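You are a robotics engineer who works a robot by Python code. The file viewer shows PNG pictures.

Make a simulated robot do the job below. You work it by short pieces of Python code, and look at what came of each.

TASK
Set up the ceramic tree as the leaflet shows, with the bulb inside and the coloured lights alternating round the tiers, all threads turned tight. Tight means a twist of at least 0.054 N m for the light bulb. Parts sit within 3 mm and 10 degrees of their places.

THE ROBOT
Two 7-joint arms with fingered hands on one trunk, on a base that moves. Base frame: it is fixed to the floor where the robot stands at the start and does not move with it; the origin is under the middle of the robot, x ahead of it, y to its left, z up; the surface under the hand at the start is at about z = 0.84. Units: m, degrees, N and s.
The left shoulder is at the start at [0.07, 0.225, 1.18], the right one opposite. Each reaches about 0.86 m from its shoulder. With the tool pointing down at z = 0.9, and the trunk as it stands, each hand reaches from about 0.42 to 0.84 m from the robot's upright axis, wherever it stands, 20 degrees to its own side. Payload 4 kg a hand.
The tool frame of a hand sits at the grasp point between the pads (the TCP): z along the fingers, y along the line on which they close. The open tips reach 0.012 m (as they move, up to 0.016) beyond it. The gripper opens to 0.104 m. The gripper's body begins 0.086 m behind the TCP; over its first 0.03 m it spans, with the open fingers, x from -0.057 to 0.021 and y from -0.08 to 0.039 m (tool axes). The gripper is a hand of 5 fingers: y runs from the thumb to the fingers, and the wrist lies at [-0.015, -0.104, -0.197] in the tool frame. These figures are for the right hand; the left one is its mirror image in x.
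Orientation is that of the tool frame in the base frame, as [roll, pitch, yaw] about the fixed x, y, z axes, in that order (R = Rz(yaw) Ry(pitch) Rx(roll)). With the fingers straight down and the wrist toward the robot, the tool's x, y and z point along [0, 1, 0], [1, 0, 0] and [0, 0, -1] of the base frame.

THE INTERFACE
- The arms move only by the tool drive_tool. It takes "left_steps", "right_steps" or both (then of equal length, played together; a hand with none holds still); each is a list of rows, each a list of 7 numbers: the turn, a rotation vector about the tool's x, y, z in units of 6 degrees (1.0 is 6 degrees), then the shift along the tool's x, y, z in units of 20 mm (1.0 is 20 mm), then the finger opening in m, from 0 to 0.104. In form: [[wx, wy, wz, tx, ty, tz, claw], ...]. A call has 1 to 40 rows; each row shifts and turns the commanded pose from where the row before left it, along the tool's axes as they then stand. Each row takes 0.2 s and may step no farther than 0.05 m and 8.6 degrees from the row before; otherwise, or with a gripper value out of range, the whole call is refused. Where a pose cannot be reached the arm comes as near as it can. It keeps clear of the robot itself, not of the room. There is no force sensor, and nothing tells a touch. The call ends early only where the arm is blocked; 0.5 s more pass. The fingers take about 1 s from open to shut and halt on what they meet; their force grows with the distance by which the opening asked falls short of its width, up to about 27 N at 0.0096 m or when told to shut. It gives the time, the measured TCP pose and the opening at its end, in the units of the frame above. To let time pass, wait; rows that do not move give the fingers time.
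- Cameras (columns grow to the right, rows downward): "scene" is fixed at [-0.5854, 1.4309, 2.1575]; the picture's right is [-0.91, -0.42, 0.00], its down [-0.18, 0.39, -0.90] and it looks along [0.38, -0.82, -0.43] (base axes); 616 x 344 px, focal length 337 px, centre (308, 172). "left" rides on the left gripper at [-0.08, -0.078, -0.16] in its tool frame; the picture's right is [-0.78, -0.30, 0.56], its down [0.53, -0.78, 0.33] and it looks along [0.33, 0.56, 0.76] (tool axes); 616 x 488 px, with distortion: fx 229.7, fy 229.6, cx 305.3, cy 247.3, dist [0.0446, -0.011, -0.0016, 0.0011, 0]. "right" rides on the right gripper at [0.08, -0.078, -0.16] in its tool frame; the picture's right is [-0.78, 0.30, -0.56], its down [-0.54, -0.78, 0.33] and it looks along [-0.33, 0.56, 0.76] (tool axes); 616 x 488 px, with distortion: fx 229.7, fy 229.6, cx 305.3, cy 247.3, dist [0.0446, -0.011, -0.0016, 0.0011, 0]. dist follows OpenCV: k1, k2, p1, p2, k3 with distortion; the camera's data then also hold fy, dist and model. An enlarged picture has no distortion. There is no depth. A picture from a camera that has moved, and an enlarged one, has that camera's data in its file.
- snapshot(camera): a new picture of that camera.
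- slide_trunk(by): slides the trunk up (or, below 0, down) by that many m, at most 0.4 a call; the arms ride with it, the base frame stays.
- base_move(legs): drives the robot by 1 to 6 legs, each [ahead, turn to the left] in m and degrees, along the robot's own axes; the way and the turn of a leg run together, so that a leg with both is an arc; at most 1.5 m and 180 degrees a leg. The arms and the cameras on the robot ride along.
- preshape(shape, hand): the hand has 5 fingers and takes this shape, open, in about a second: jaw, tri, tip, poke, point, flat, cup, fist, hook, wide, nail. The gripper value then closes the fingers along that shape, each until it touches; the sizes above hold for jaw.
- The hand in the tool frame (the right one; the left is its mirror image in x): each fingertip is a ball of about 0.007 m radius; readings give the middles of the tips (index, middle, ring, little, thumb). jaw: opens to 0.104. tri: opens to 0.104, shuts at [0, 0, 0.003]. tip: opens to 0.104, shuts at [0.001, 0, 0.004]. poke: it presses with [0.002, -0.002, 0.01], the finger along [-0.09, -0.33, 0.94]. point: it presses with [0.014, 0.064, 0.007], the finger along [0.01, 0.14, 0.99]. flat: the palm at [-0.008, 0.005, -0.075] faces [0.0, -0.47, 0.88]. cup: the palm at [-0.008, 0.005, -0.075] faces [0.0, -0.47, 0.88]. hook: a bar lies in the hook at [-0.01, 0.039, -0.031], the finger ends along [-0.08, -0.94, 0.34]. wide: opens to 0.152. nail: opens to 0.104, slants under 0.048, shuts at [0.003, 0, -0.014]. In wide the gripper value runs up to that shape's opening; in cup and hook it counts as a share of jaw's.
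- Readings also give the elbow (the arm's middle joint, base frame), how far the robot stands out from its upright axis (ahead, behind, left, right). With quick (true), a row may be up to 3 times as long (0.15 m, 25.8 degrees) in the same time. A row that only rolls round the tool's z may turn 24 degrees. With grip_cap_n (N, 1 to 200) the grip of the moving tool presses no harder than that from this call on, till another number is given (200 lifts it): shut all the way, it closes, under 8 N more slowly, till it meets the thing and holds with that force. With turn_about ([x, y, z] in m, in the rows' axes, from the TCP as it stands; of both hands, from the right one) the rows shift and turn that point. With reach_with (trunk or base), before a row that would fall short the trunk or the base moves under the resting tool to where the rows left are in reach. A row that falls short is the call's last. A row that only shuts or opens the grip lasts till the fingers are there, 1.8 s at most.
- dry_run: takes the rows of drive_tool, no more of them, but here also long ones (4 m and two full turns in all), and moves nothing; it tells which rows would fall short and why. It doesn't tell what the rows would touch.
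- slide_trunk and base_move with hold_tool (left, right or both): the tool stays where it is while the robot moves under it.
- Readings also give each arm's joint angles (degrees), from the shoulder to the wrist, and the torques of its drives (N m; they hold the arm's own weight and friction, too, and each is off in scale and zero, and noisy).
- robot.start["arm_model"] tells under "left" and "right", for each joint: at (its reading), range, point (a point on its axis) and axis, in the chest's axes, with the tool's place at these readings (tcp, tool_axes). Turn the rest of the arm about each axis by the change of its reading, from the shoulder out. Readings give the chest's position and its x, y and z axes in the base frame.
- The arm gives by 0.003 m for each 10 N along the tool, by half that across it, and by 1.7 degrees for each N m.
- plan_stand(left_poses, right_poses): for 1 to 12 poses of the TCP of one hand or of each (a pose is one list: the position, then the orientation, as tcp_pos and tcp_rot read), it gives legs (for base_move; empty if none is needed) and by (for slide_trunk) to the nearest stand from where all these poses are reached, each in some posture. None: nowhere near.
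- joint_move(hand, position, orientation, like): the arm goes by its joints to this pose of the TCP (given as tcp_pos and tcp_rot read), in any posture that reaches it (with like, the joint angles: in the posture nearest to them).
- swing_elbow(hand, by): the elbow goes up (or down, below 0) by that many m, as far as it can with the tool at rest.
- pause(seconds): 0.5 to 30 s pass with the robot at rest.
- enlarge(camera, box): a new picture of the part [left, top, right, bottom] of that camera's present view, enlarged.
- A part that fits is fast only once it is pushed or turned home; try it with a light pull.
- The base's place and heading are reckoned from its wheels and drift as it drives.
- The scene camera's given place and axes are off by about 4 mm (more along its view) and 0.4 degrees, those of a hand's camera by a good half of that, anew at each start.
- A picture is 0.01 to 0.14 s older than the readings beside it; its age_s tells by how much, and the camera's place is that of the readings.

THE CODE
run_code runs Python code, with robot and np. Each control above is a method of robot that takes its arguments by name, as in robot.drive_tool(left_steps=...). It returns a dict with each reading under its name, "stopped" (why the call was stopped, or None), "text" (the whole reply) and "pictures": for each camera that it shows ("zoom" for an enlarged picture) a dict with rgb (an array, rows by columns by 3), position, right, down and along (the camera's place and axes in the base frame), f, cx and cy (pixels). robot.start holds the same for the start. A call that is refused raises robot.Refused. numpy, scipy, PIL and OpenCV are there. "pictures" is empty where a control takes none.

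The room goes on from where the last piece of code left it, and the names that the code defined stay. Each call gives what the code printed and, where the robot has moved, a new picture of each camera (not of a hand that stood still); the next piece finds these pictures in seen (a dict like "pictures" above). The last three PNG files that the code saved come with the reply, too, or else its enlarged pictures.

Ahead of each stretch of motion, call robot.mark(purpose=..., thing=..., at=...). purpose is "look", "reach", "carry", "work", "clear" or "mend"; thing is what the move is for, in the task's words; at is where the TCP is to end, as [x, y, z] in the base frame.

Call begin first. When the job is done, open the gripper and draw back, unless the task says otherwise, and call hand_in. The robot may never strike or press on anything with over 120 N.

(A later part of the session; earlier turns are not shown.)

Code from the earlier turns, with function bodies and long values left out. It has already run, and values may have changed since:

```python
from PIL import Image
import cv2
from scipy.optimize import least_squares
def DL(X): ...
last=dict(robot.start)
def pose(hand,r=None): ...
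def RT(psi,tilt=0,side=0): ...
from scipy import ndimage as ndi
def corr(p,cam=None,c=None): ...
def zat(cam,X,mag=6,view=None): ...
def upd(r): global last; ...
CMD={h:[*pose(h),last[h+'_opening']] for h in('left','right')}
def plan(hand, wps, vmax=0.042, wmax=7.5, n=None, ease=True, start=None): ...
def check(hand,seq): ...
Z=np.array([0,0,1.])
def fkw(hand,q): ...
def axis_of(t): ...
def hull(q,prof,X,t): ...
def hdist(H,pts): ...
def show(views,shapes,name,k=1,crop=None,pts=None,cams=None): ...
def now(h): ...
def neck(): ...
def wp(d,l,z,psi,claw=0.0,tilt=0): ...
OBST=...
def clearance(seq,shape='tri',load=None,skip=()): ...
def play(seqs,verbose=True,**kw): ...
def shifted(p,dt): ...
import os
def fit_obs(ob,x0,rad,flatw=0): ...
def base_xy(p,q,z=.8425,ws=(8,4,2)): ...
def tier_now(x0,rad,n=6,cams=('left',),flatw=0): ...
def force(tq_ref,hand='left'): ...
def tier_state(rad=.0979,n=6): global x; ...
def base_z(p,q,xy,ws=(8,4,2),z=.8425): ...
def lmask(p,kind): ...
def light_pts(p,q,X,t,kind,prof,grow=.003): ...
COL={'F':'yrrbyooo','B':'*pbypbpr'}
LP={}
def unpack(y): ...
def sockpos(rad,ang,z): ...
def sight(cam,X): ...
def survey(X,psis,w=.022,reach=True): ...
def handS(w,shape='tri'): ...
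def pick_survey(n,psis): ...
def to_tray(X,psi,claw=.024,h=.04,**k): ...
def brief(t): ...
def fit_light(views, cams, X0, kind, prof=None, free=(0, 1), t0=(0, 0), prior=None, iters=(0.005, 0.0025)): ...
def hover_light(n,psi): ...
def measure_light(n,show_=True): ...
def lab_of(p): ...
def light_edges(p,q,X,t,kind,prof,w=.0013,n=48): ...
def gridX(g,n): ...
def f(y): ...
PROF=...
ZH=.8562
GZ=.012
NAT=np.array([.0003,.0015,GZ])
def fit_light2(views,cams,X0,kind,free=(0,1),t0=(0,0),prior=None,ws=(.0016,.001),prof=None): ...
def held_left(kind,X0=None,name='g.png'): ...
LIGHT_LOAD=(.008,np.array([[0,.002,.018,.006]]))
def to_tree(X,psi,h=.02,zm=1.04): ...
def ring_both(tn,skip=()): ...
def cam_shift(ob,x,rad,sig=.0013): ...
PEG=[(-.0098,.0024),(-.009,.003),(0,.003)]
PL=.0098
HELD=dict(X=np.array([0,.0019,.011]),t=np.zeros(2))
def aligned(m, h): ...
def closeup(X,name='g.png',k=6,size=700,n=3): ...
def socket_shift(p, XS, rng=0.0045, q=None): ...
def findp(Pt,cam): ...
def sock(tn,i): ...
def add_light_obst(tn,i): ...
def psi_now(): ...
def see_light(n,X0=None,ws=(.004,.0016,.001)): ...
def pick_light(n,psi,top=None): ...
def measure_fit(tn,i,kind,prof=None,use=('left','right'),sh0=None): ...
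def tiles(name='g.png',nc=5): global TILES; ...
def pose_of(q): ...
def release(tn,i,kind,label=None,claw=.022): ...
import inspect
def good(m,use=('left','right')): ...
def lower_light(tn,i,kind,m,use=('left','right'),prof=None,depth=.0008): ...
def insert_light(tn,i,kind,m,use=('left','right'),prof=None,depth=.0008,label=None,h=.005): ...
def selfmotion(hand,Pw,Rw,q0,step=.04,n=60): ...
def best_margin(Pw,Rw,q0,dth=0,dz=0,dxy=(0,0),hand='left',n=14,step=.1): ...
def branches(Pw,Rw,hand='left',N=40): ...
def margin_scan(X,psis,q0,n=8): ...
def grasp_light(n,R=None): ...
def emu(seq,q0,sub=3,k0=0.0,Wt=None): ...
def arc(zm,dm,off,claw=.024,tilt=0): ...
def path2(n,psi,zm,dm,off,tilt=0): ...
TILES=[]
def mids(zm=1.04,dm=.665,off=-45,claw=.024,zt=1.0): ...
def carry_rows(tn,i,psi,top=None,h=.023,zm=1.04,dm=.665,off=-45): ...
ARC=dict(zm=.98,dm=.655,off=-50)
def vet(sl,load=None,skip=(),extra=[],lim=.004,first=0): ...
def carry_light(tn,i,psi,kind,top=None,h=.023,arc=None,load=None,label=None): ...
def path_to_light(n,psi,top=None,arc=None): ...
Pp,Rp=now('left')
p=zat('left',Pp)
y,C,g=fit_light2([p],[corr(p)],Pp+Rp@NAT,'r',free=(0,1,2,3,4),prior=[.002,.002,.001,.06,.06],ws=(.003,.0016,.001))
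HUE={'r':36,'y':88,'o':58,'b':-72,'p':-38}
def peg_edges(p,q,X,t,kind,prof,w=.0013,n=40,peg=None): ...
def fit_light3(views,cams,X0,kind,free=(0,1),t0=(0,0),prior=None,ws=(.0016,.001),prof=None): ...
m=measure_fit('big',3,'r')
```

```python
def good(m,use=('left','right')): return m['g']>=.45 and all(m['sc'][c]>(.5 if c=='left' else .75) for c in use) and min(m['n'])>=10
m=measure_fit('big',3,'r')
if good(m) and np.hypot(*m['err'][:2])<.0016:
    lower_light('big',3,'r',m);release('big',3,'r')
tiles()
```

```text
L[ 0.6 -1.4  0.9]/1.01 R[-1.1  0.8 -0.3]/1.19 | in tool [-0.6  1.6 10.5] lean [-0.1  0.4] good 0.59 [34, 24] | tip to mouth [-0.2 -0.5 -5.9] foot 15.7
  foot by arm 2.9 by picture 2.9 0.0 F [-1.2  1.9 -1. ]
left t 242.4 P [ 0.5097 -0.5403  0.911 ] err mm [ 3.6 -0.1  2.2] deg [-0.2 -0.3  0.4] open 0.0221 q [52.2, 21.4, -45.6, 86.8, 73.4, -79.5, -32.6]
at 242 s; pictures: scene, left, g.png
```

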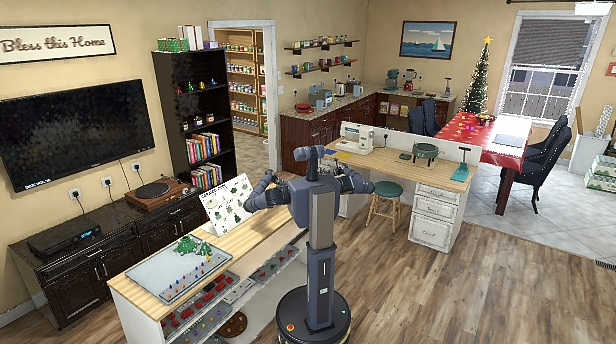

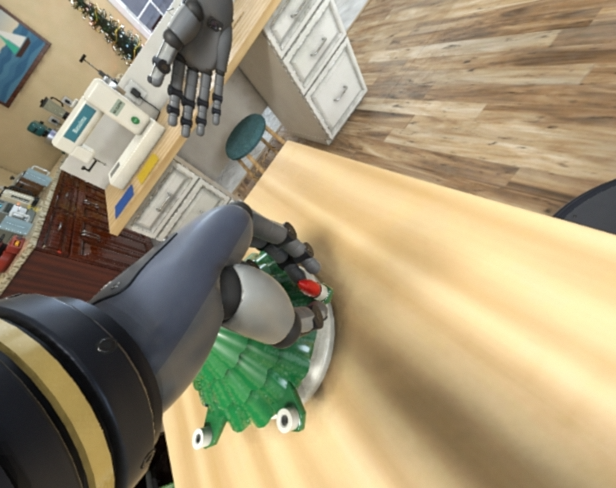

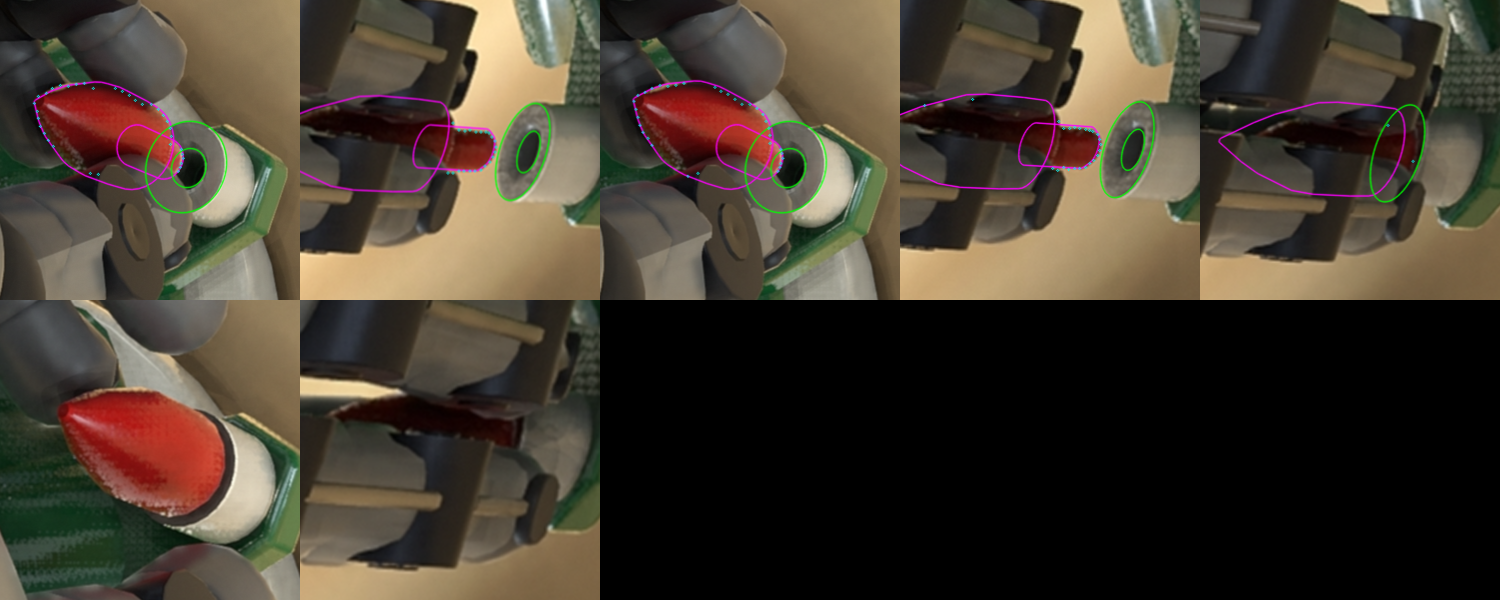

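```python
TB=np.array([.002,-.001,0]);TT=np.array([.003,-.0008,.001])
pick_survey('F2',[0,10,20,30,40])
pick_light('F2',15)
carry_light('big',5,-50,'r')
m=measure_fit('big',5,'r',use=('left',));tiles()
```

```text
F2 0:10 10:8 20:7 30:8 40:8
left t 249.3 P [0.5381 0.3539 0.8927] err mm [-2.   0.3  0.5] deg [-0.4 -0.   0.3] open 0.0238 q [-43.3, 14.4, 105.6, 98.5, 63.8, -86.0, -30.3]
  F2 moved [ 1.5 -0.6  0.2] in tool [-0.6  6.8 34.8] good 0.89 36
  F2 moved [0.3 0.5 0.3] in tool [ 0.7 -0.6 13.5] good 0.94 34
left t 251.8 P [0.5446 0.3519 0.8676] err mm [ 1.3 -1.5 -0.3] deg [-0.3 -0.   0.3] open 0.0002 q [-41.5, 13.8, 103.2, 97.1, 62.2, -83.3, -31.7]
  held [ 3.6  5.1 12. ] lean [-16.  -6.] 0.42 26 0.0002
Traceback (most recent call last):
  File "code156", line 3, in <module>
    pick_light('F2',15)
    ~~~~~~~~~~^^^^^^^^^
  File "code121", line 32, in pick_light
    return grasp_light(n)
  File "code138", line 15, in grasp_light
    if g<.5 or np.degrees(np.hypot(*y[3:]))>8: raise RuntimeError('bad grip')
                                               ^^^^^^^^^^^^^^^^^^^^^^^^^^^^^^
RuntimeError: bad grip
at 252 s; pictures: scene, left, 1754_zoom.png, 1758_zoom.png, 1762_zoom.png
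```

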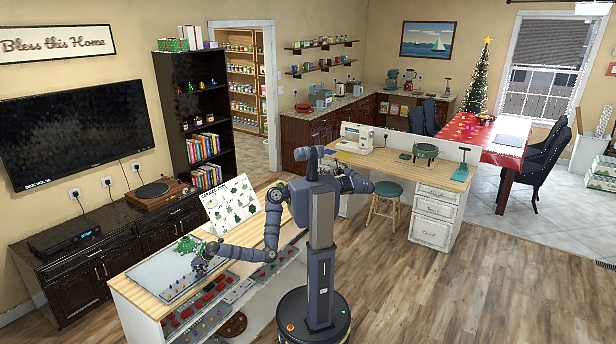

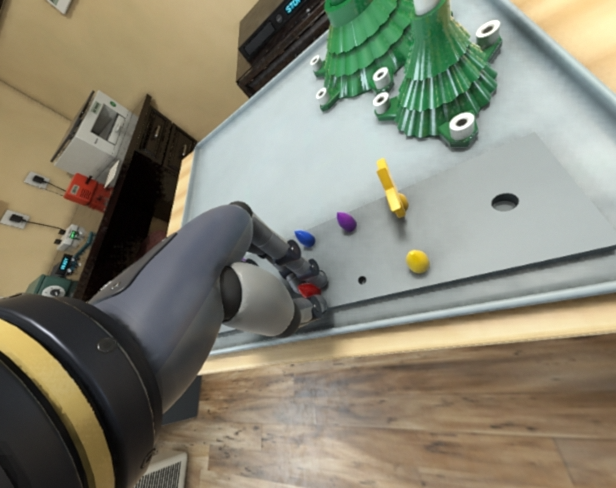

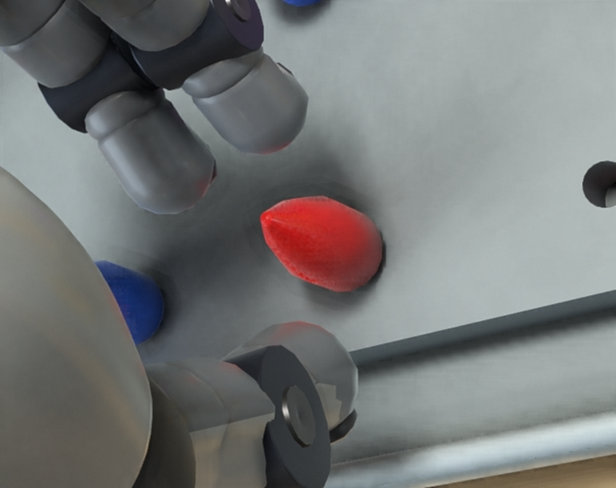

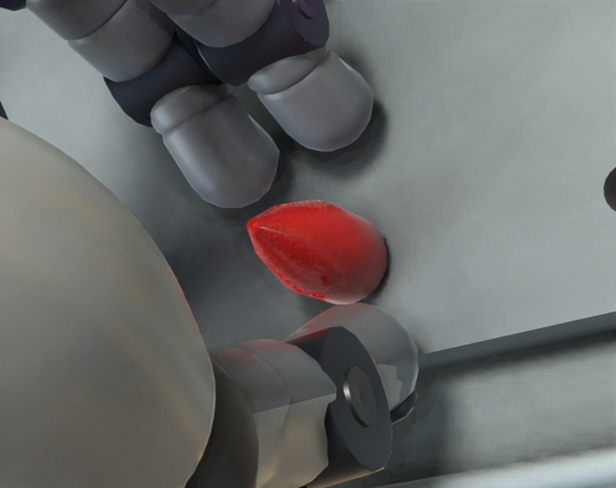

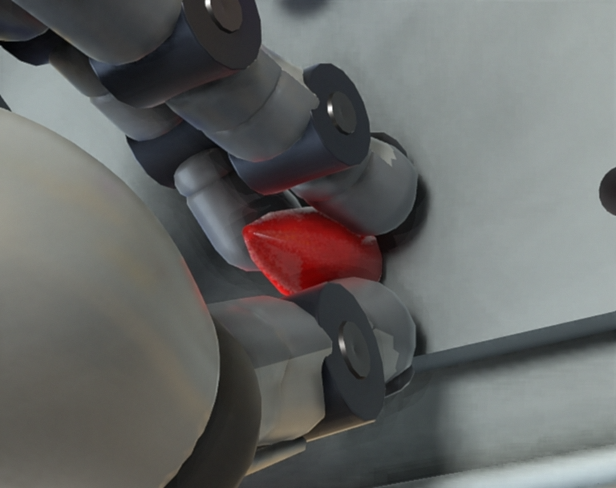

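```python
print(last['left_fingertips'],last['left_opening'],last['left_joint torques'])
Pp,Rp=now('left');p=zat('left',Pp,5)
show([p],[(PROF,Pp+Rp@np.array([.0005,.0015,.0118]),np.zeros(2))],'a.png',k=2,crop=(Pp,800));tiles()
```

```text
[[-0.0089, 0.0048, 0.0049], [0.0093, 0.0093, 0.0045], [0.0253, -0.0065, -0.0562], [0.0356, -0.0079, -0.0618], [0.0003, -0.0136, 0.0044]] 0.0002 [-9.6, 7.46, 4.57, 3.05, 0.03, 0.65, 0.1]
at 252 s; pictures: a.png, g.png
```

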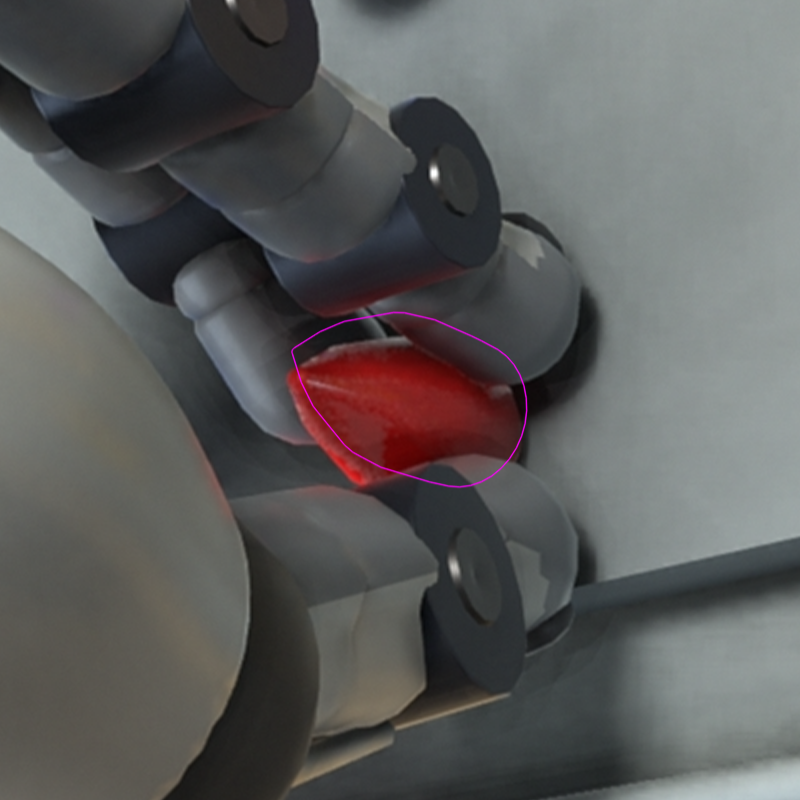

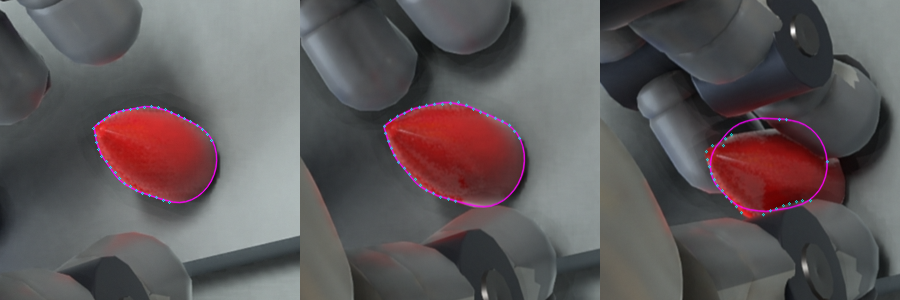

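```python
robot.mark(purpose='mend',thing='red light',at=[float(v) for v in LP['F2']+Z*.013])
P0,R0,_=CMD['left']
play({'left':[(P0+Z*.0015,R0,.012),(P0+Z*.0018,R0,.02)]})
off=see_light('F2');print(last['left_fingertips']);tiles()
```

```text
left t 253.1 P [0.5433 0.3542 0.8695] err mm [-0.   0.8 -0.2] deg [-0.3  0.1  0.3] open 0.0206 q [-41.6, 13.8, 103.3, 97.1, 62.3, -83.4, -31.7]
  F2 moved [ 1.4  1.6 -0.4] in tool [ 1.6  1.6 13.2] good 0.94 34
[[-0.0093, 0.018, 0.0041], [0.0081, 0.0167, 0.0039], [0.0253, -0.0065, -0.0562], [0.0356, -0.0079, -0.0618], [-0.0004, -0.018, 0.0027]]
at 253 s; pictures: scene, left, g.png
```

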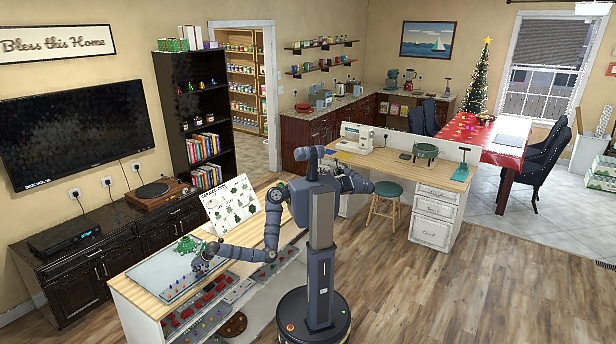

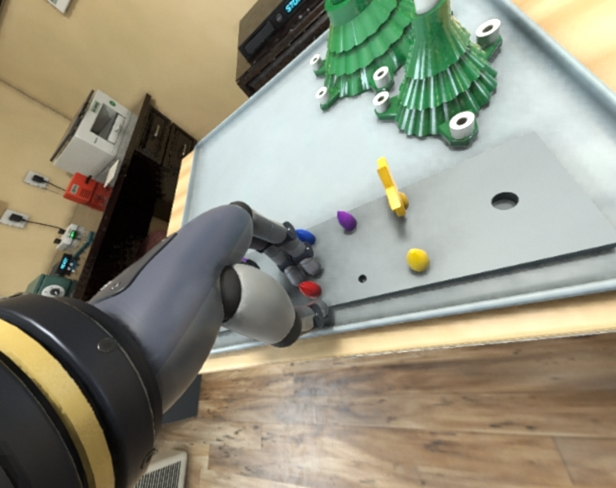

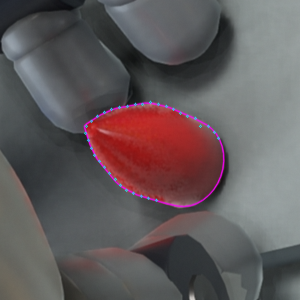

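```python
NAT=np.array([.0003,.0015,.0128])
def close_on(n,Pg,R,moved):
    r=play({'left':[(Pg,R,.019),(Pg,R,0.0)] if moved else [(Pg,R,0.0)]},grip_cap_n=6)
    k=COL[n[0]][int(n[1])];Pp,Rp=now('left');p=zat('left',Pp)
    y,C,g=fit_light2([p],[corr(p)],Pp+Rp@NAT,k,free=(0,1,2,3,4),prior=[.002,.002,.001,.06,.06],ws=(.003,.0016,.001))
    print('  held',np.round(Rp.T@(y[:3]-Pp)*1e3,1),'lean',np.degrees(y[3:]).round(1),g,len(C[0]),r['left_opening'],[r['left_fingertips'][j] for j in(0,1,4)])
    show([p],[(PROF,y[:3],y[3:])],'t.png',k=1,crop=(y[:3]+Z*.01,300),pts=C);TILES.append(np.array(Image.open('t.png')));os.remove('t.png')
    if g<.5 or np.degrees(np.hypot(*y[3:]))>8: raise RuntimeError('bad grip')
    OBST.pop(n,None);HELD['X']=np.array([0,.002,.012]);HELD['t']=np.zeros(2)
def grasp_light(n,R=None):
    R0=CMD['left'][1];R=R0 if R is None else R;off=see_light(n);Pg=CMD['left'][0]+R0@off-R@NAT
    Pg[2]=max(Pg[2],.8685)
    sl=plan('left',[(Pg+Z*.014,R,.023),(Pg,R,.022)],vmax=.012,wmax=5)
    c_=check('left',sl+[(Pg-Z*.002,R,.022)])
    if not c_.startswith('every'): raise RuntimeError(c_)
    play({'left':sl},verbose=False)
    off=see_light(n);dv_=R@(off-NAT)
    if np.abs(dv_).max()>.005: raise RuntimeError('off')
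    za=(now('left')[0][2]+pose('left')[0][2])/2;dz=.5*dv_[2]+.5*(ZH+NAT[2]-za)
    dv_[2]=0 if -.0012<dz<.0004 else (dz+.0005 if dz<0 else dz+.0002)
    mv=np.linalg.norm(dv_)>.001 or dv_[2]>0
    close_on(n,CMD['left'][0]+dv_*mv,R,mv)
P0,R0,_=CMD['left']
close_on('F2',P0+R0@np.array([.0009,0,0]),R0,False)
carry_light('big',5,-50,'r')
m=measure_fit('big',5,'r',use=('left',));tiles()
```

```text
left t 254.6 P [0.5432 0.3552 0.8692] err mm [-0.   0.9 -0.5] deg [-0.3  0.1  0.3] open 0.003 q [-41.7, 14.0, 103.4, 96.7, 62.3, -83.4, -31.9]
  held [-0.1  0.9 13.4] lean [2.  0.2] 0.75 32 0.003 [[-0.01, 0.0079, 0.0047], [0.0095, 0.0059, 0.0045], [0.0002, -0.0119, 0.0031]]
left t 262.3 P [ 0.6743 -0.5709  0.9308] err mm [ 2.4 -0.1 -2.5] deg [-0.3  0.1  0.1] open 0.0033 q [57.9, 20.0, -43.5, 76.7, 36.7, -76.3, 21.2]
  L[1.1 0.7 0.5]/0.96 | in tool [ 0.6  1.1 14. ] lean [ 2.6 -0.6] good 0.79 [38] | tip to mouth [ 1.6 -1.3 -8.5] foot 18.3
at 262 s; pictures: scene, left, g.png
```

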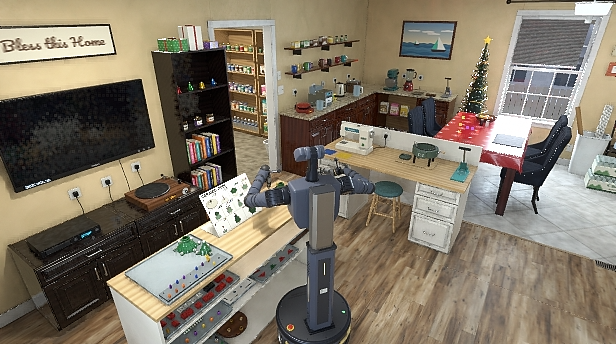

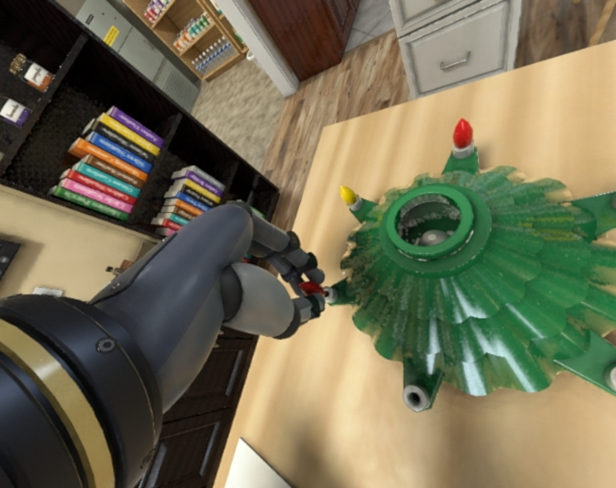

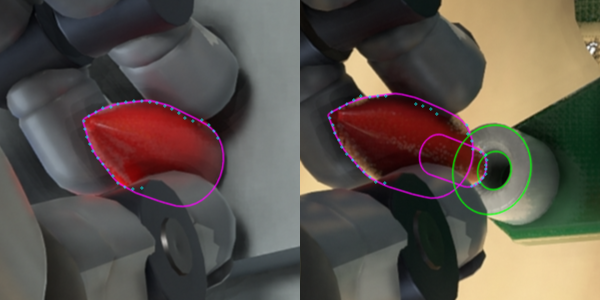

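```python
XS=sock('big',5);p=zat('right',XS+Z*.025);y=m['y']
show([p],[(PROF,y[:3],y[3:]),(PEG,y[:3],y[3:]),(XS,.007)],'a.png',k=2,crop=(XS+Z*.025,700))
p=zat('left',XS+Z*.01);show([p],[],'b.png',k=2,crop=(XS+Z*.012,600))
```

```text
at 262 s; pictures: a.png, b.png
```

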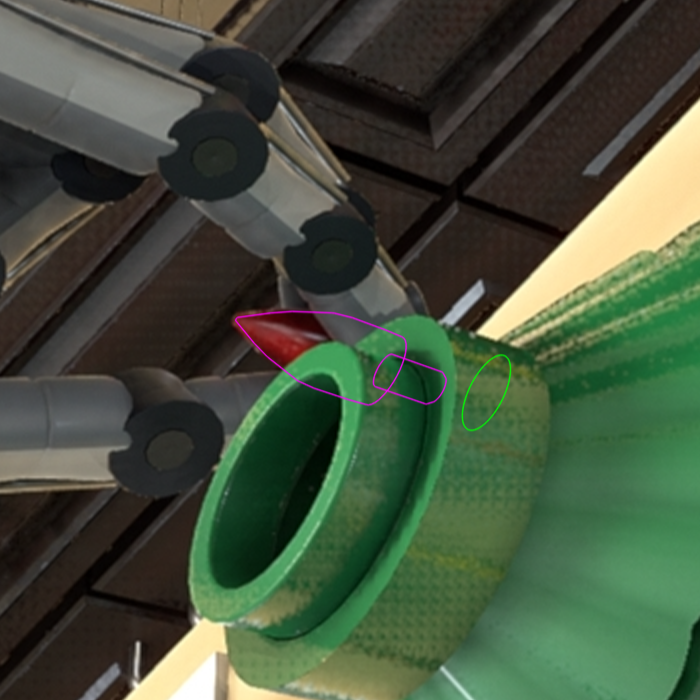

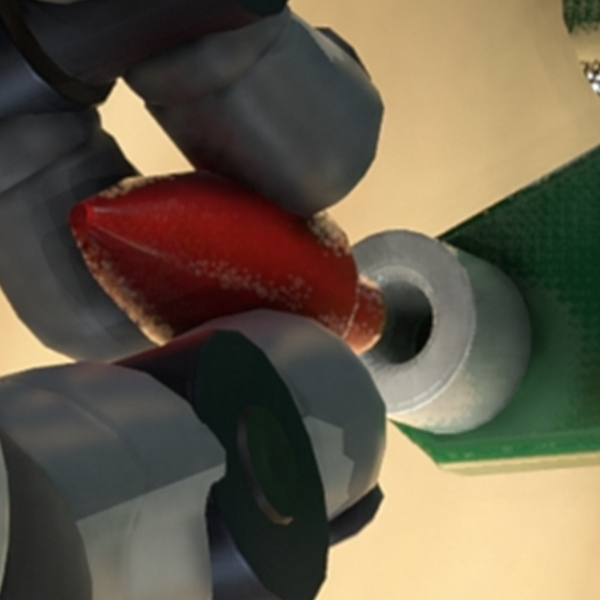

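```python
SH0={'right':np.array([-.0004,.0008,0])}
m=measure_fit('big',5,'r',sh0=SH0);TILES=[]
p=zat('left',XS+Z*.01);y=m['y'];show([p],[(PROF,y[:3],y[3:]),(PEG,y[:3],y[3:]),(XS,.007),(XS,.0042),(XS-Z*.001,.003),(XS-Z*.0103,.007)],'b.png',k=4,crop=(XS+Z*.004,800),cams=[shifted(p,m['sh']['left'])])
```

```text
L[1.  0.7 0.5]/0.96 R[-0.4  0.8  0. ]/9 | in tool [-0.1  0.5 12.7] lean [ 2.3 -0.6] good 0.79 [40, 18] | tip to mouth [ 2.5 -1.5 -9.7] foot 19.5
at 262 s; pictures: b.png
```

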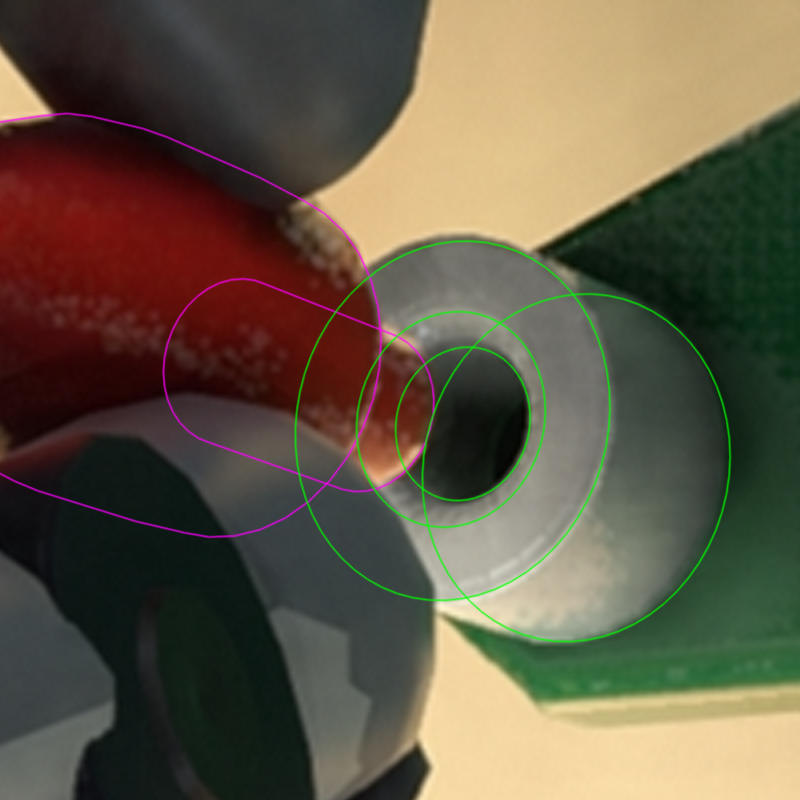

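```python
def measure_fit(tn,i,kind,prof=None,use=('left','right'),sh0=None):
    prof=prof or PROF;XS=sock(tn,i);Pp,Rp=now('left');X0=Pp+Rp@HELD['X'];Xc=(X0+XS)/2+Z*.005
    V={c:zat(c,Xc) for c in use};sh={};sc={}
    for c in use:
        if sh0 and c in sh0: sh[c],sc[c]=sh0[c],9
        else: sh[c],sc[c]=socket_shift(V[c],XS)
    Q={c:shifted(V[c],sh[c]) for c in use};X0=X0+sh['left']
    pr=[.002,.002,.002,.06,.06] if len(use)==2 else [.001,.001,.0001,.04,.04]
    y,C,g=fit_light3([V[c] for c in use],[Q[c] for c in use],X0,kind,free=(0,1,2,3,4),t0=HELD['t'],prior=pr,ws=(.003,.0016,.001),prof=prof)
    HELD['X']=Rp.T@(y[:3]-Pp-sh['left']);HELD['t']=y[3:].copy();tip=y[:3]-axis_of(y[3:])*PL;err=XS-tip
    print('  '+' '.join(f"{c[0].upper()}{np.round(sh[c]*1e3,1)}/{sc[c]}" for c in use)+f" | in tool {np.round(HELD['X']*1e3,1)} lean {np.degrees(y[3:]).round(1)} good {g} {[len(c) for c in C]} | tip to mouth {np.round(err*1e3,1)} foot {(y[2]-XS[2])*1e3:.1f}")
    for c,cp in zip(use,C):
        show([V[c]],[(prof,y[:3],y[3:]),(PEG,y[:3],y[3:]),(XS,.007),(XS-Z*.001,.003)],'t.png',k=1 if c=='left' else 1.7,crop=(Xc,300),pts=[cp],cams=[Q[c]]);TILES.append(np.array(Image.open('t.png')));os.remove('t.png')
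    return dict(y=y,tip=tip,err=err,XS=XS,g=g,P=Pp+sh['left'],n=[len(c) for c in C],sc=sc,sh=sh)
m=insert_light('big',5,'r',m,use=('left',));release('big',5,'r');tiles()
```

```text
L[0.5 0.6 0.2]/1.13 | in tool [ 0.   0.5 12.7] lean [ 0.1 -0.4] good 0.73 [37] | tip to mouth [-0.9 -1.1 -7.1] foot 16.9
  foot by arm 2.7 by picture 2.7 0 F [ 0.4 -0.   0.1]
left t 266.2 P [ 0.6757 -0.5739  0.9155] err mm [ 2.9 -0.9  3. ] deg [-0.2  0.3  0.1] open 0.0211 q [56.2, 20.0, -44.5, 76.8, 34.0, -73.6, 21.6]
at 266 s; pictures: scene, left, g.png
```

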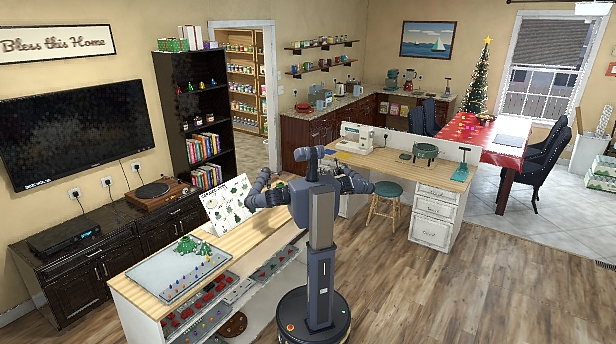

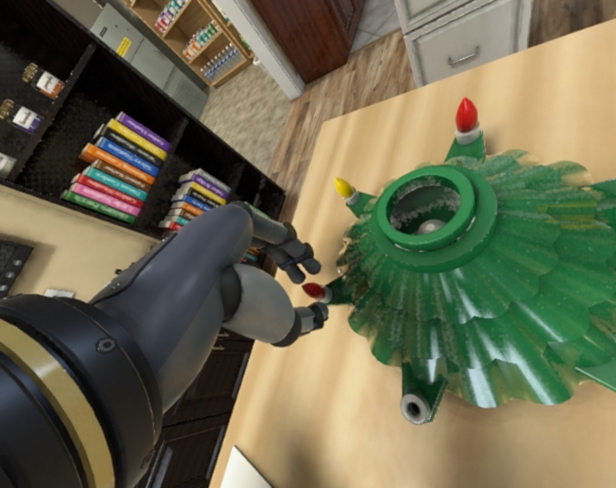

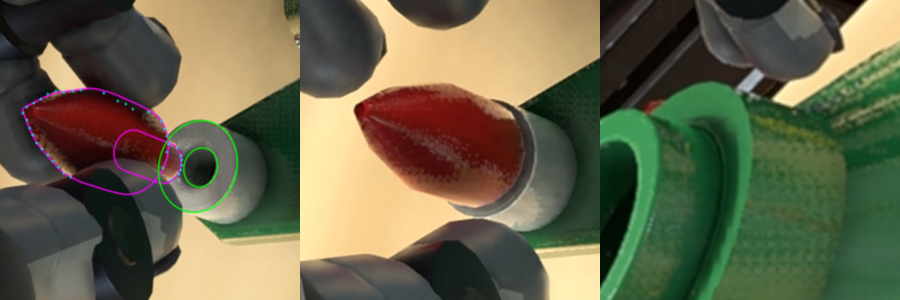

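```python
pick_survey('F0',[50,60,65,70,75,80,85,90,100]);print(OBST['star'])
for ps in(65,75,85):
    sl=plan('left',path_to_light('F0',ps));print(ps,len(sl),check('left',sl)[:100],'|',check('left',sl+[(sl[-1][0]-Z*.027,sl[-1][1],.024)])[:100],{k:v for k,v in clearance(sl[4:]).items() if v[0]<.04})
    o=emu(sl,np.array(last['left_joint angles']));print('   ',o[-1][0].round(0),np.round(DL(fkw('left',o[-1][0])[2][3]),2))
```

```text
F0 50:-4 60:1 65:3 70:5 75:8 80:10 85:13 90:15 100:17
(array([0.5799, 0.2623, 0.8562]), [(0, 0.903), (0.012, 0.895), (0.022, 0.89), (0.022, 0.854)])
65 32 every row is in reach | every row is in reach {'star': (0.008, 27, 1), 'F0': (0.012, 27, 0), 'B1': (0.033, 27, 1)}
    [-35.   5.  92. 130.  23. -96.  31.] [0.19 0.14 0.92]
75 33 every row is in reach | every row is in reach {'star': (0.011, 27, 0), 'F0': (0.012, 28, 0), 'B1': (0.034, 28, 1)}
    [ -36.    7.   88.  130.   17. -100.   42.] [0.2  0.15 0.92]
85 35 every row is in reach | every row is in reach {'star': (0.013, 29, 0), 'F0': (0.012, 30, 0), 'B1': (0.036, 30, 1)}
    [ -38.   10.   84.  130.   13. -106.   55.] [0.2  0.17 0.93]
at 266 s; pictures: scene
```

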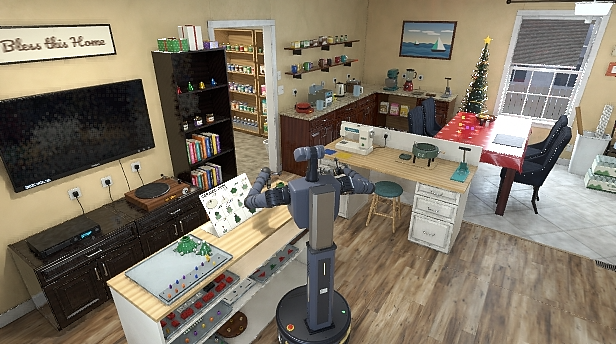

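```python
TB=np.array([.0005,-.0005,0]);TT=np.array([.003,-.0005,0])
def path_to_light(n,psi,top=None,arc=None):
    P0,R0,_=CMD['left'];d0,l0,z0=DL(P0);ps0=psi_now();X=LP[n]-TB-RT(psi)@[NAT[0],NAT[1],0];d,l,_=DL(X)
    zt=max(z0+.06,top or 1.005)
    return [(P0+Z*.03,R0,.024),wp(d0-.004,l0+.012,zt,ps0+(-55-ps0)*.15,.024)]+mids(claw=.024,zt=zt,**(arc or ARC))+[wp(d+(.03 if l>.37 else .01),l-.035 if l>.42 else l-.005,ZH+GZ+.085,psi-4,.024),(X+Z*(GZ+.024),RT(psi),.024)]
pick_light('F0',82)
carry_light('big',4,5,'y')
m=measure_fit('big',4,'y');tiles()
```

```text
left t 273.7 P [0.5308 0.2682 0.8939] err mm [ 1.  -0.8  1.7] deg [-0.1  0.1 -0.1] open 0.0227 q [-41.1, 9.8, 83.8, 130.2, 16.3, -103.6, 55.1]
  F0 moved [ 0.6  0.6 -0.4] in tool [ 1.4  3.4 38.8] good 0.88 48
  F0 moved [ 1.2  0.6 -1.1] in tool [-0.6  0.9 13.9] good 0.92 39
left t 276.6 P [0.5289 0.2684 0.8686] err mm [-1.1 -1.9  0.1] deg [-0.1  0.1 -0.2] open 0.0041 q [-40.9, 7.1, 80.9, 128.4, 14.1, -98.9, 55.7]
  held [ 0.2  2.1 14. ] lean [0.5 0.9] 0.73 37 0.0041 [[-0.0089, 0.009, 0.005], [0.0089, 0.0081, 0.0043], [-0.0002, -0.0102, 0.0028]]
time: 284.5
left_tcp_pos: [0.5979, -0.4731, 1.0067]
left_tcp_rot: [180.0, 0.4, 63.2]
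left_opening: 0.0046
left_shape: tri
left_fingertips: [[-0.0085, 0.0094, 0.0045], [0.0089, 0.0081, 0.0043], [0.025, -0.005, -0.0629], [0.0356, -0.0064, -0.0692], [-0.0002, -0.0102, 0.0028]]
left_joint angles: [-66.7, 146.7, 64.8, 108.8, 66.7, -74.7, 98.4]
left_joint torques: [13.86, 0.92, 7.25, -3.33, -0.78, -0.05, 0.04]
left_elbow: [0.6163, -0.1322, 1.2919]
left hand out of reach, approached as far as the arm can: row 37 (row 37: joint 1, 2 at its end (1 is at the shoulder); short by 0.008 m and 5.0 degrees)
right_tcp_pos: [0.3524, -0.7997, 0.98]
right_tcp_rot: [-146.5, -64.3, 9.5]
right_opening: 0.0002
right_shape: flat
right_fingertips: [[0.012, 0.0963, -0.0239], [-0.0098, 0.1058, -0.0194], [-0.0328, 0.0985, -0.0239], [-0.0545, 0.076, -0.0364], [0.0403, 0.0559, -0.0473]]
right_joint angles: [42.7, 55.6, -38.9, 79.2, -65.7, 48.4, -150.0]
right_joint torques: [16.85, 7.92, 6.24, 3.82, 0.45, -0.64, -0.45]
right_elbow: [-0.0948, -0.6676, 1.0499]
left joints allow a turn about the tool's z of: [110.0, 0.0]
trunk travel left (down, up): [-0.679, 0.261]
robot x, y, heading: [0.0976, -0.1703, -45.2]
stands out: [0.736, 0.27, 0.465, 0.565]
chest position: [0.1017, -0.1696, 1.1832]
chest axes: [[0.7052, -0.709, 0.0003], [0.709, 0.7052, 0.0001], [-0.0002, 0.0001, 1.0]]
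Traceback (most recent call last):
  File "code164", line 7, in <module>
    carry_light('big',4,5,'y')
    ~~~~~~~~~~~^^^^^^^^^^^^^^^
  File "code150", line 9, in carry_light
    robot.mark(purpose='carry',thing=label or NAME[kind]+' light',at=[float(v) for v in XS+Z*GZ]);play({'left':sl})
                                                                                                  ~~~~^^^^^^^^^^^^^
  File "code69", line 14, in play
    raise RuntimeError('move ended early: '+str(r['stopped']))
RuntimeError: move ended early: None
at 284 s; pictures: scene, left, 1817_zoom.png, 1821_zoom.png, 1826_zoom.png
```

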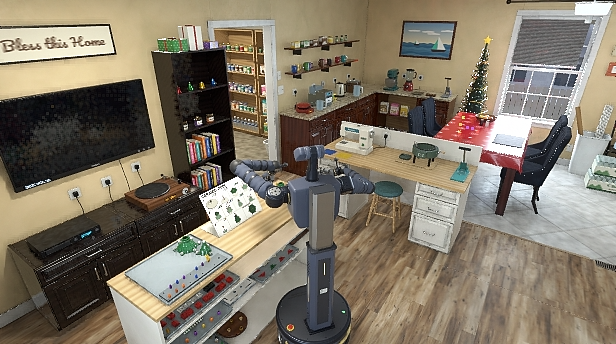

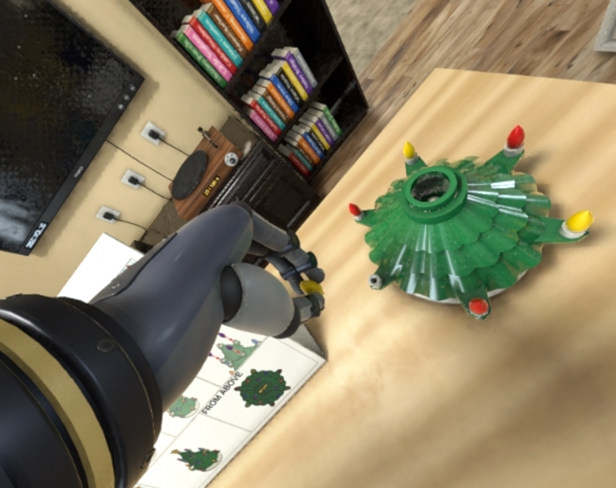

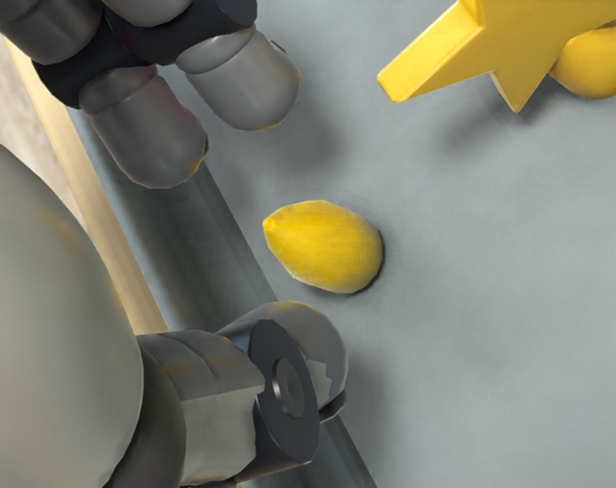

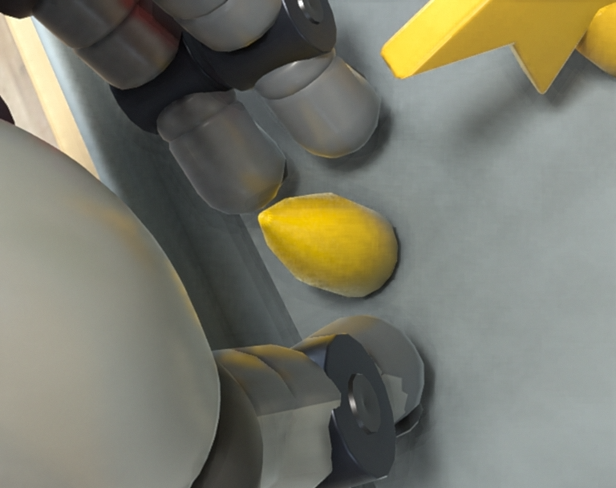

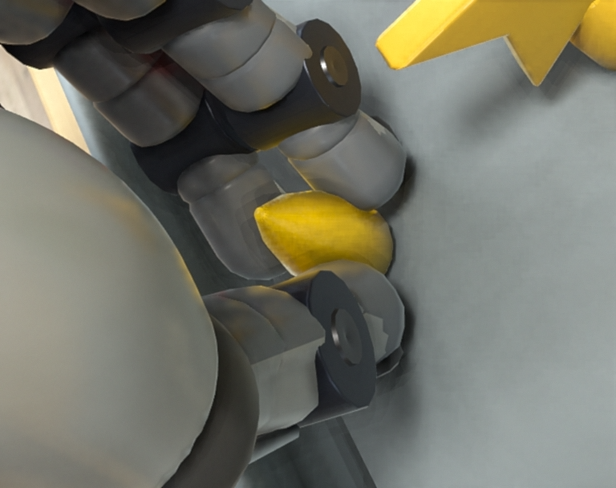

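```python
CMD['left'][2]=0.0;TILES=[]
qF=np.array(last['left_joint angles']);XS=sock('big',4)
print(margin_scan(XS+Z*.013,(-40,-20,-5,5,15,30,45,60),qF,n=14))
P0,R0,_=CMD['left'];print(np.round(DL(P0),3),psi_now())
R=RT(5);Pe=XS+Z*.023-R@HELD['X']-TT;d,l,z=DL(Pe)
for lb in(-.36,-.30,-.24,-.18,-.12):
  for zb in(.98,1.01):
    out=[]
    for psb in(-70,-50,-30,-10):
        sl=plan('left',[wp(.645,lb,zb,psb),wp(d-.004,l+.03,1.0,0),(Pe+Z*.02,R,0.),(Pe,R,0.)]);c_=check('left',sl+[(Pe-Z*.025,R,0.)]);out.append(f"{psb}:{'ok' if c_.startswith('every') else '--'}[{len(sl)}]")
    print(lb,zb,out)
```

```text
('-40:-5(j2) -20:-9(j2) -5:-12(j1) 5:-14(j2) 15:-16(j1) 30:-20(j2) 45:-23(j2) 60:-26(j1)', array([ -91.8364,  172.6037,   78.4744,   62.8772,   75.5446, -111.0799,  149.3004]))
[ 0.667 -0.368  1.006] -17.300000000000015
-0.36 0.98 ['-70:--[20]', '-50:--[15]', '-30:--[10]', '-10:--[6]']
-0.36 1.01 ['-70:--[20]', '-50:--[15]', '-30:--[10]', '-10:--[6]']
-0.3 0.98 ['-70:--[20]', '-50:--[15]', '-30:--[10]', '-10:--[8]']
-0.3 1.01 ['-70:--[20]', '-50:--[15]', '-30:--[10]', '-10:--[8]']
-0.24 0.98 ['-70:--[20]', '-50:--[15]', '-30:--[11]', '-10:--[11]']
-0.24 1.01 ['-70:--[20]', '-50:--[15]', '-30:--[11]', '-10:--[10]']
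-0.18 0.98 ['-70:--[20]', '-50:--[16]', '-30:--[14]', '-10:--[13]']
-0.18 1.01 ['-70:--[20]', '-50:--[16]', '-30:--[14]', '-10:--[13]']
-0.12 0.98 ['-70:--[21]', '-50:--[18]', '-30:--[16]', '-10:--[16]']
-0.12 1.01 ['-70:--[21]', '-50:--[18]', '-30:--[16]', '-10:--[16]']
at 284 s; pictures: scene
```

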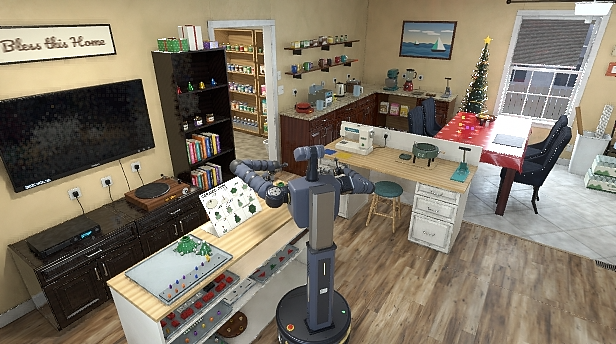

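```python
Qs,rg=selfmotion('left',Pe+Z*.07,R,np.array([88,23,-100,93,53,-93,113.]),step=.15,n=8)
for qt in Qs[::4]:
    print('target',qt.round(0),np.minimum(qt-rg[:,0],rg[:,1]-qt).min().round(0))
    for s in(.2,.4,.6,.8):
        P_,R_,pt=fkw('left',qF+(qt-qF)*s);print('    ',np.round(DL(P_),3),'tilt',np.degrees(np.arccos(-R_[2,2])).round(0))
for lb in(-.12,-.05,.02,.10):
    out=[]
    for psb in(-60,-45,-30):
        sl=plan('left',[wp(.645,-.26,.99,-40),wp(.645,lb,.985,psb)],wmax=8.3,vmax=.046);s2=plan('left',[wp(.65,-.26,.985,-45),wp(d-.004,l+.03,1.0,-5),(Pe+Z*.02,R,0.),(Pe,R,0.)],start=sl[-1],wmax=8.3,vmax=.046);c_=check('left',sl+s2);out.append(f"{psb}:{'ok' if c_.startswith('every') else '--'}[{len(sl)}+{len(s2)}]")
    print(lb,out)
for lb,psb in((-.2,-45),(-.12,-45),(-.06,-45)):
    sl=plan('left',[wp(.645,lb,.985,psb)]);o=emu(sl,qF);Q,rg=selfmotion('left',sl[-1][0],sl[-1][1],o[-1][0],step=.12,n=40);print(lb,o[-1][0].round(0))
    for q in Q[::5]:
        mg=np.minimum(q-rg[:,0],rg[:,1]-q)
        if mg.min()>-3: print('    ',q.round(0),mg.min().round(0),np.round(DL(fkw('left',q)[2][3]),2))
```

```text
target [ 126.   10. -136.   95.   90.  -68.  117.] 11.0
     [ 0.838 -0.08   1.075] tilt 8.0
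     [ 0.808 -0.005  0.954] tilt 30.0
     [ 0.72  -0.227  0.883] tilt 52.0
     [ 0.606 -0.402  0.921] tilt 43.0
target [ 112.   20. -116.   95.   75.  -85.  115.] 30.0
     [ 0.841 -0.089  1.089] tilt 9.0
     [0.824 0.036 0.989] tilt 19.0
     [ 0.765 -0.13   0.887] tilt 38.0
     [ 0.679 -0.337  0.918] tilt 35.0
target [  96.   24.  -95.   95.   61. -100.  109.] 15.0
     [ 0.844 -0.097  1.096] tilt 11.0
     [0.834 0.06  1.016] tilt 10.0
     [ 0.789 -0.054  0.896] tilt 26.0
     [ 0.724 -0.274  0.909] tilt 28.0
target [  80.   22.  -74.   95.   45. -112.   99.] 3.0
     [ 0.847 -0.101  1.101] tilt 13.0
     [0.843 0.077 1.033] tilt 6.0
     [0.801 0.    0.903] tilt 17.0
     [ 0.75  -0.223  0.897] tilt 21.0
target [  67.   17.  -56.   95.   25. -121.   85.] -6.0
     [ 0.853 -0.101  1.106] tilt 16.0
     [0.851 0.094 1.044] tilt 8.0
     [0.809 0.042 0.905] tilt 9.0
     [ 0.765 -0.185  0.883] tilt 16.0
-0.12 ['-60:--[8+12]', '-45:--[8+12]', '-30:--[8+12]']
-0.05 ['-60:--[9+13]', '-45:--[9+13]', '-30:--[9+13]']
0.02 ['-60:--[11+15]', '-45:--[11+15]', '-30:--[11+15]']
0.1 ['-60:--[13+17]', '-45:--[13+17]', '-30:--[13+17]']
-0.2 [-59. 105.  55. 134.  61. -59.  59.]
     [-59. 105.  55. 134.  61. -59.  59.] 7.0 [0.58 0.19 1.23]
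     [-38. 113.  31. 134.  61. -50.  65.] 10.0 [0.57 0.18 1.28]
     [-26. 128.  12. 134.  58. -35.  78.] 10.0 [0.55 0.14 1.36]
     [-23. 143.   3. 134.  44. -22.  99.] 4.0 [0.53 0.08 1.42]
-0.12 [-54.  84.  56. 138.  67. -63.  39.]
     [-54.  84.  56. 138.  67. -63.  39.] 6.0 [0.5  0.26 1.16]
     [-29.  81.  33. 138.  66. -68.  36.] 6.0 [0.5  0.26 1.14]
     [ -7.  68.  18. 138.  63. -81.  30.] 6.0 [0.5  0.24 1.06]
     [   5.   47.   18.  138.   56. -101.   18.] 6.0 [0.49 0.17 0.97]
     [  14.   27.   22.  138.   44. -118.    3.] -3.0 [0.48 0.07 0.91]
-0.06 [-54.  69.  61. 138.  73. -68.  22.]
     [-54.  69.  61. 138.  73. -68.  22.] 6.0 [0.44 0.29 1.12]
     [-29.  61.  45. 138.  70. -81.  17.] 6.0 [0.44 0.27 1.05]
     [ -8.  47.  37. 138.  64. -99.   9.] 6.0 [0.45 0.2  0.96]
at 284 s; pictures: scene
```

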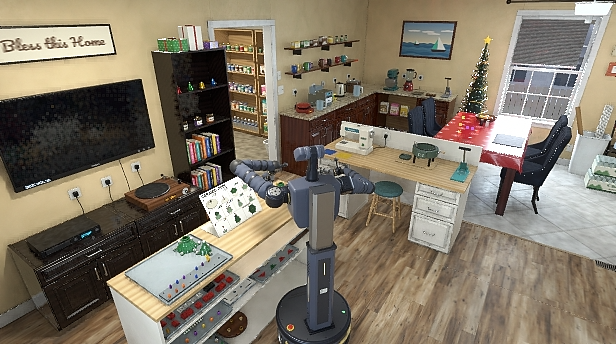

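```python
def vet(sl,load=None,skip=(),extra=[],lim=.004,first=0):
    if len(sl)+len(extra)>40: raise RuntimeError(f'{len(sl)} rows: too long for one call')
    c_=check('left',sl);c2=check('left',sl+extra) if extra else c_
    cl=clearance(sl[first:],load=load,skip=skip);bad={k:v for k,v in cl.items() if v[0]<(lim if k!='leaf' else .03)}
    if not c_.startswith('every') or not c2.startswith('every') or bad: raise RuntimeError(f'{c_} | {c2} | {bad}')
    return min([v[0] for v in cl.values()]+[.08])
sl=plan('left',[wp(.652,-.26,.998,-30),wp(.645,-.11,.99,-42)]);print(vet(sl,load=LIGHT_LOAD),len(sl))
robot.mark(purpose='mend',thing='yellow light',at=[float(v) for v in sl[-1][0]])
r=play({'left':sl});ez=r['left_elbow'][2];print(ez)
r=upd(robot.swing_elbow(hand='left',by=round(1.02-ez,3)));print(r['left_joint angles'],r['left_elbow'],r['stopped'],pose('left')[0]-CMD['left'][0])
sl=plan('left',[wp(.655,-.26,.995,-25),wp(d-.004,l+.012,1.0,2),(Pe+Z*.02,R,0.),(Pe,R,0.)]);print(len(sl),vet(sl,load=LIGHT_LOAD,extra=[(Pe-Z*.025,R,0.)]))
```

```text
0.058 8
left t 286.5 P [ 0.6197 -0.2147  0.9908] err mm [1.7 0.2 0.8] deg [-0.  -0.4 -0.5] open 0.0038 q [-37.0, 79.6, 43.0, 138.6, 66.7, -69.5, 37.1]
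1.1361
[-2.9, 60.1, 20.6, 138.4, 61.4, -90.4, 26.8] [0.5225, 0.1347, 1.0241] None [0.0043 0.0004 0.002 ]
11 0.023
at 288 s; pictures: scene, left
```

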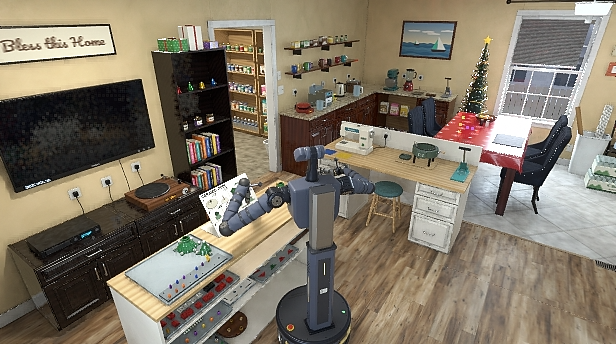

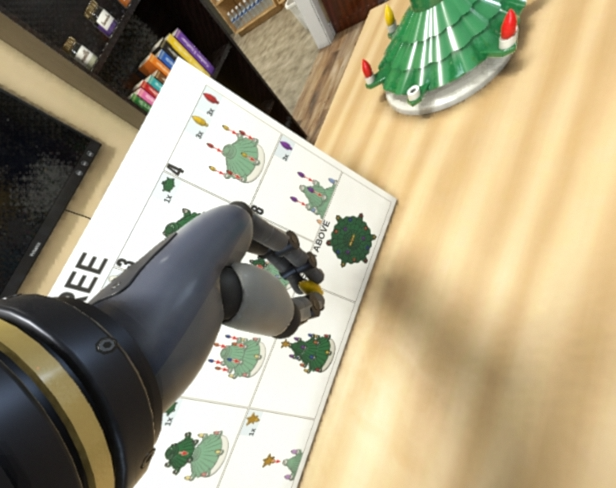

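```python
p=robot.enlarge(camera='left',box=[300,198,403,279])['pictures']['zoom'];Image.fromarray(cv2.resize(p['rgb'],None,fx=2,fy=2,interpolation=cv2.INTER_CUBIC)).save('a.png');p['cam']='left';LEAF_TOP=p
robot.mark(purpose='carry',thing='yellow light',at=[float(v) for v in XS+Z*GZ]);play({'left':sl})
m=measure_fit('big',4,'y');tiles()
```

```text
left t 290.5 P [ 0.5982 -0.5083  0.9359] err mm [1.6 0.6 1.6] deg [ 0.2 -0.2 -0.2] open 0.0038 q [74.9, 23.2, -79.2, 94.1, 40.0, -106.1, 102.2]
  L[ 0.7 -0.2  0.2]/0.94 R[-1.   0.9 -0.4]/1.08 | in tool [ 0.5  1.6 12.3] lean [2.1 0.2] good 0.74 [39, 49] | tip to mouth [  2.2  -0.9 -14. ] foot 23.8
at 290 s; pictures: scene, left, a.png, g.png
```

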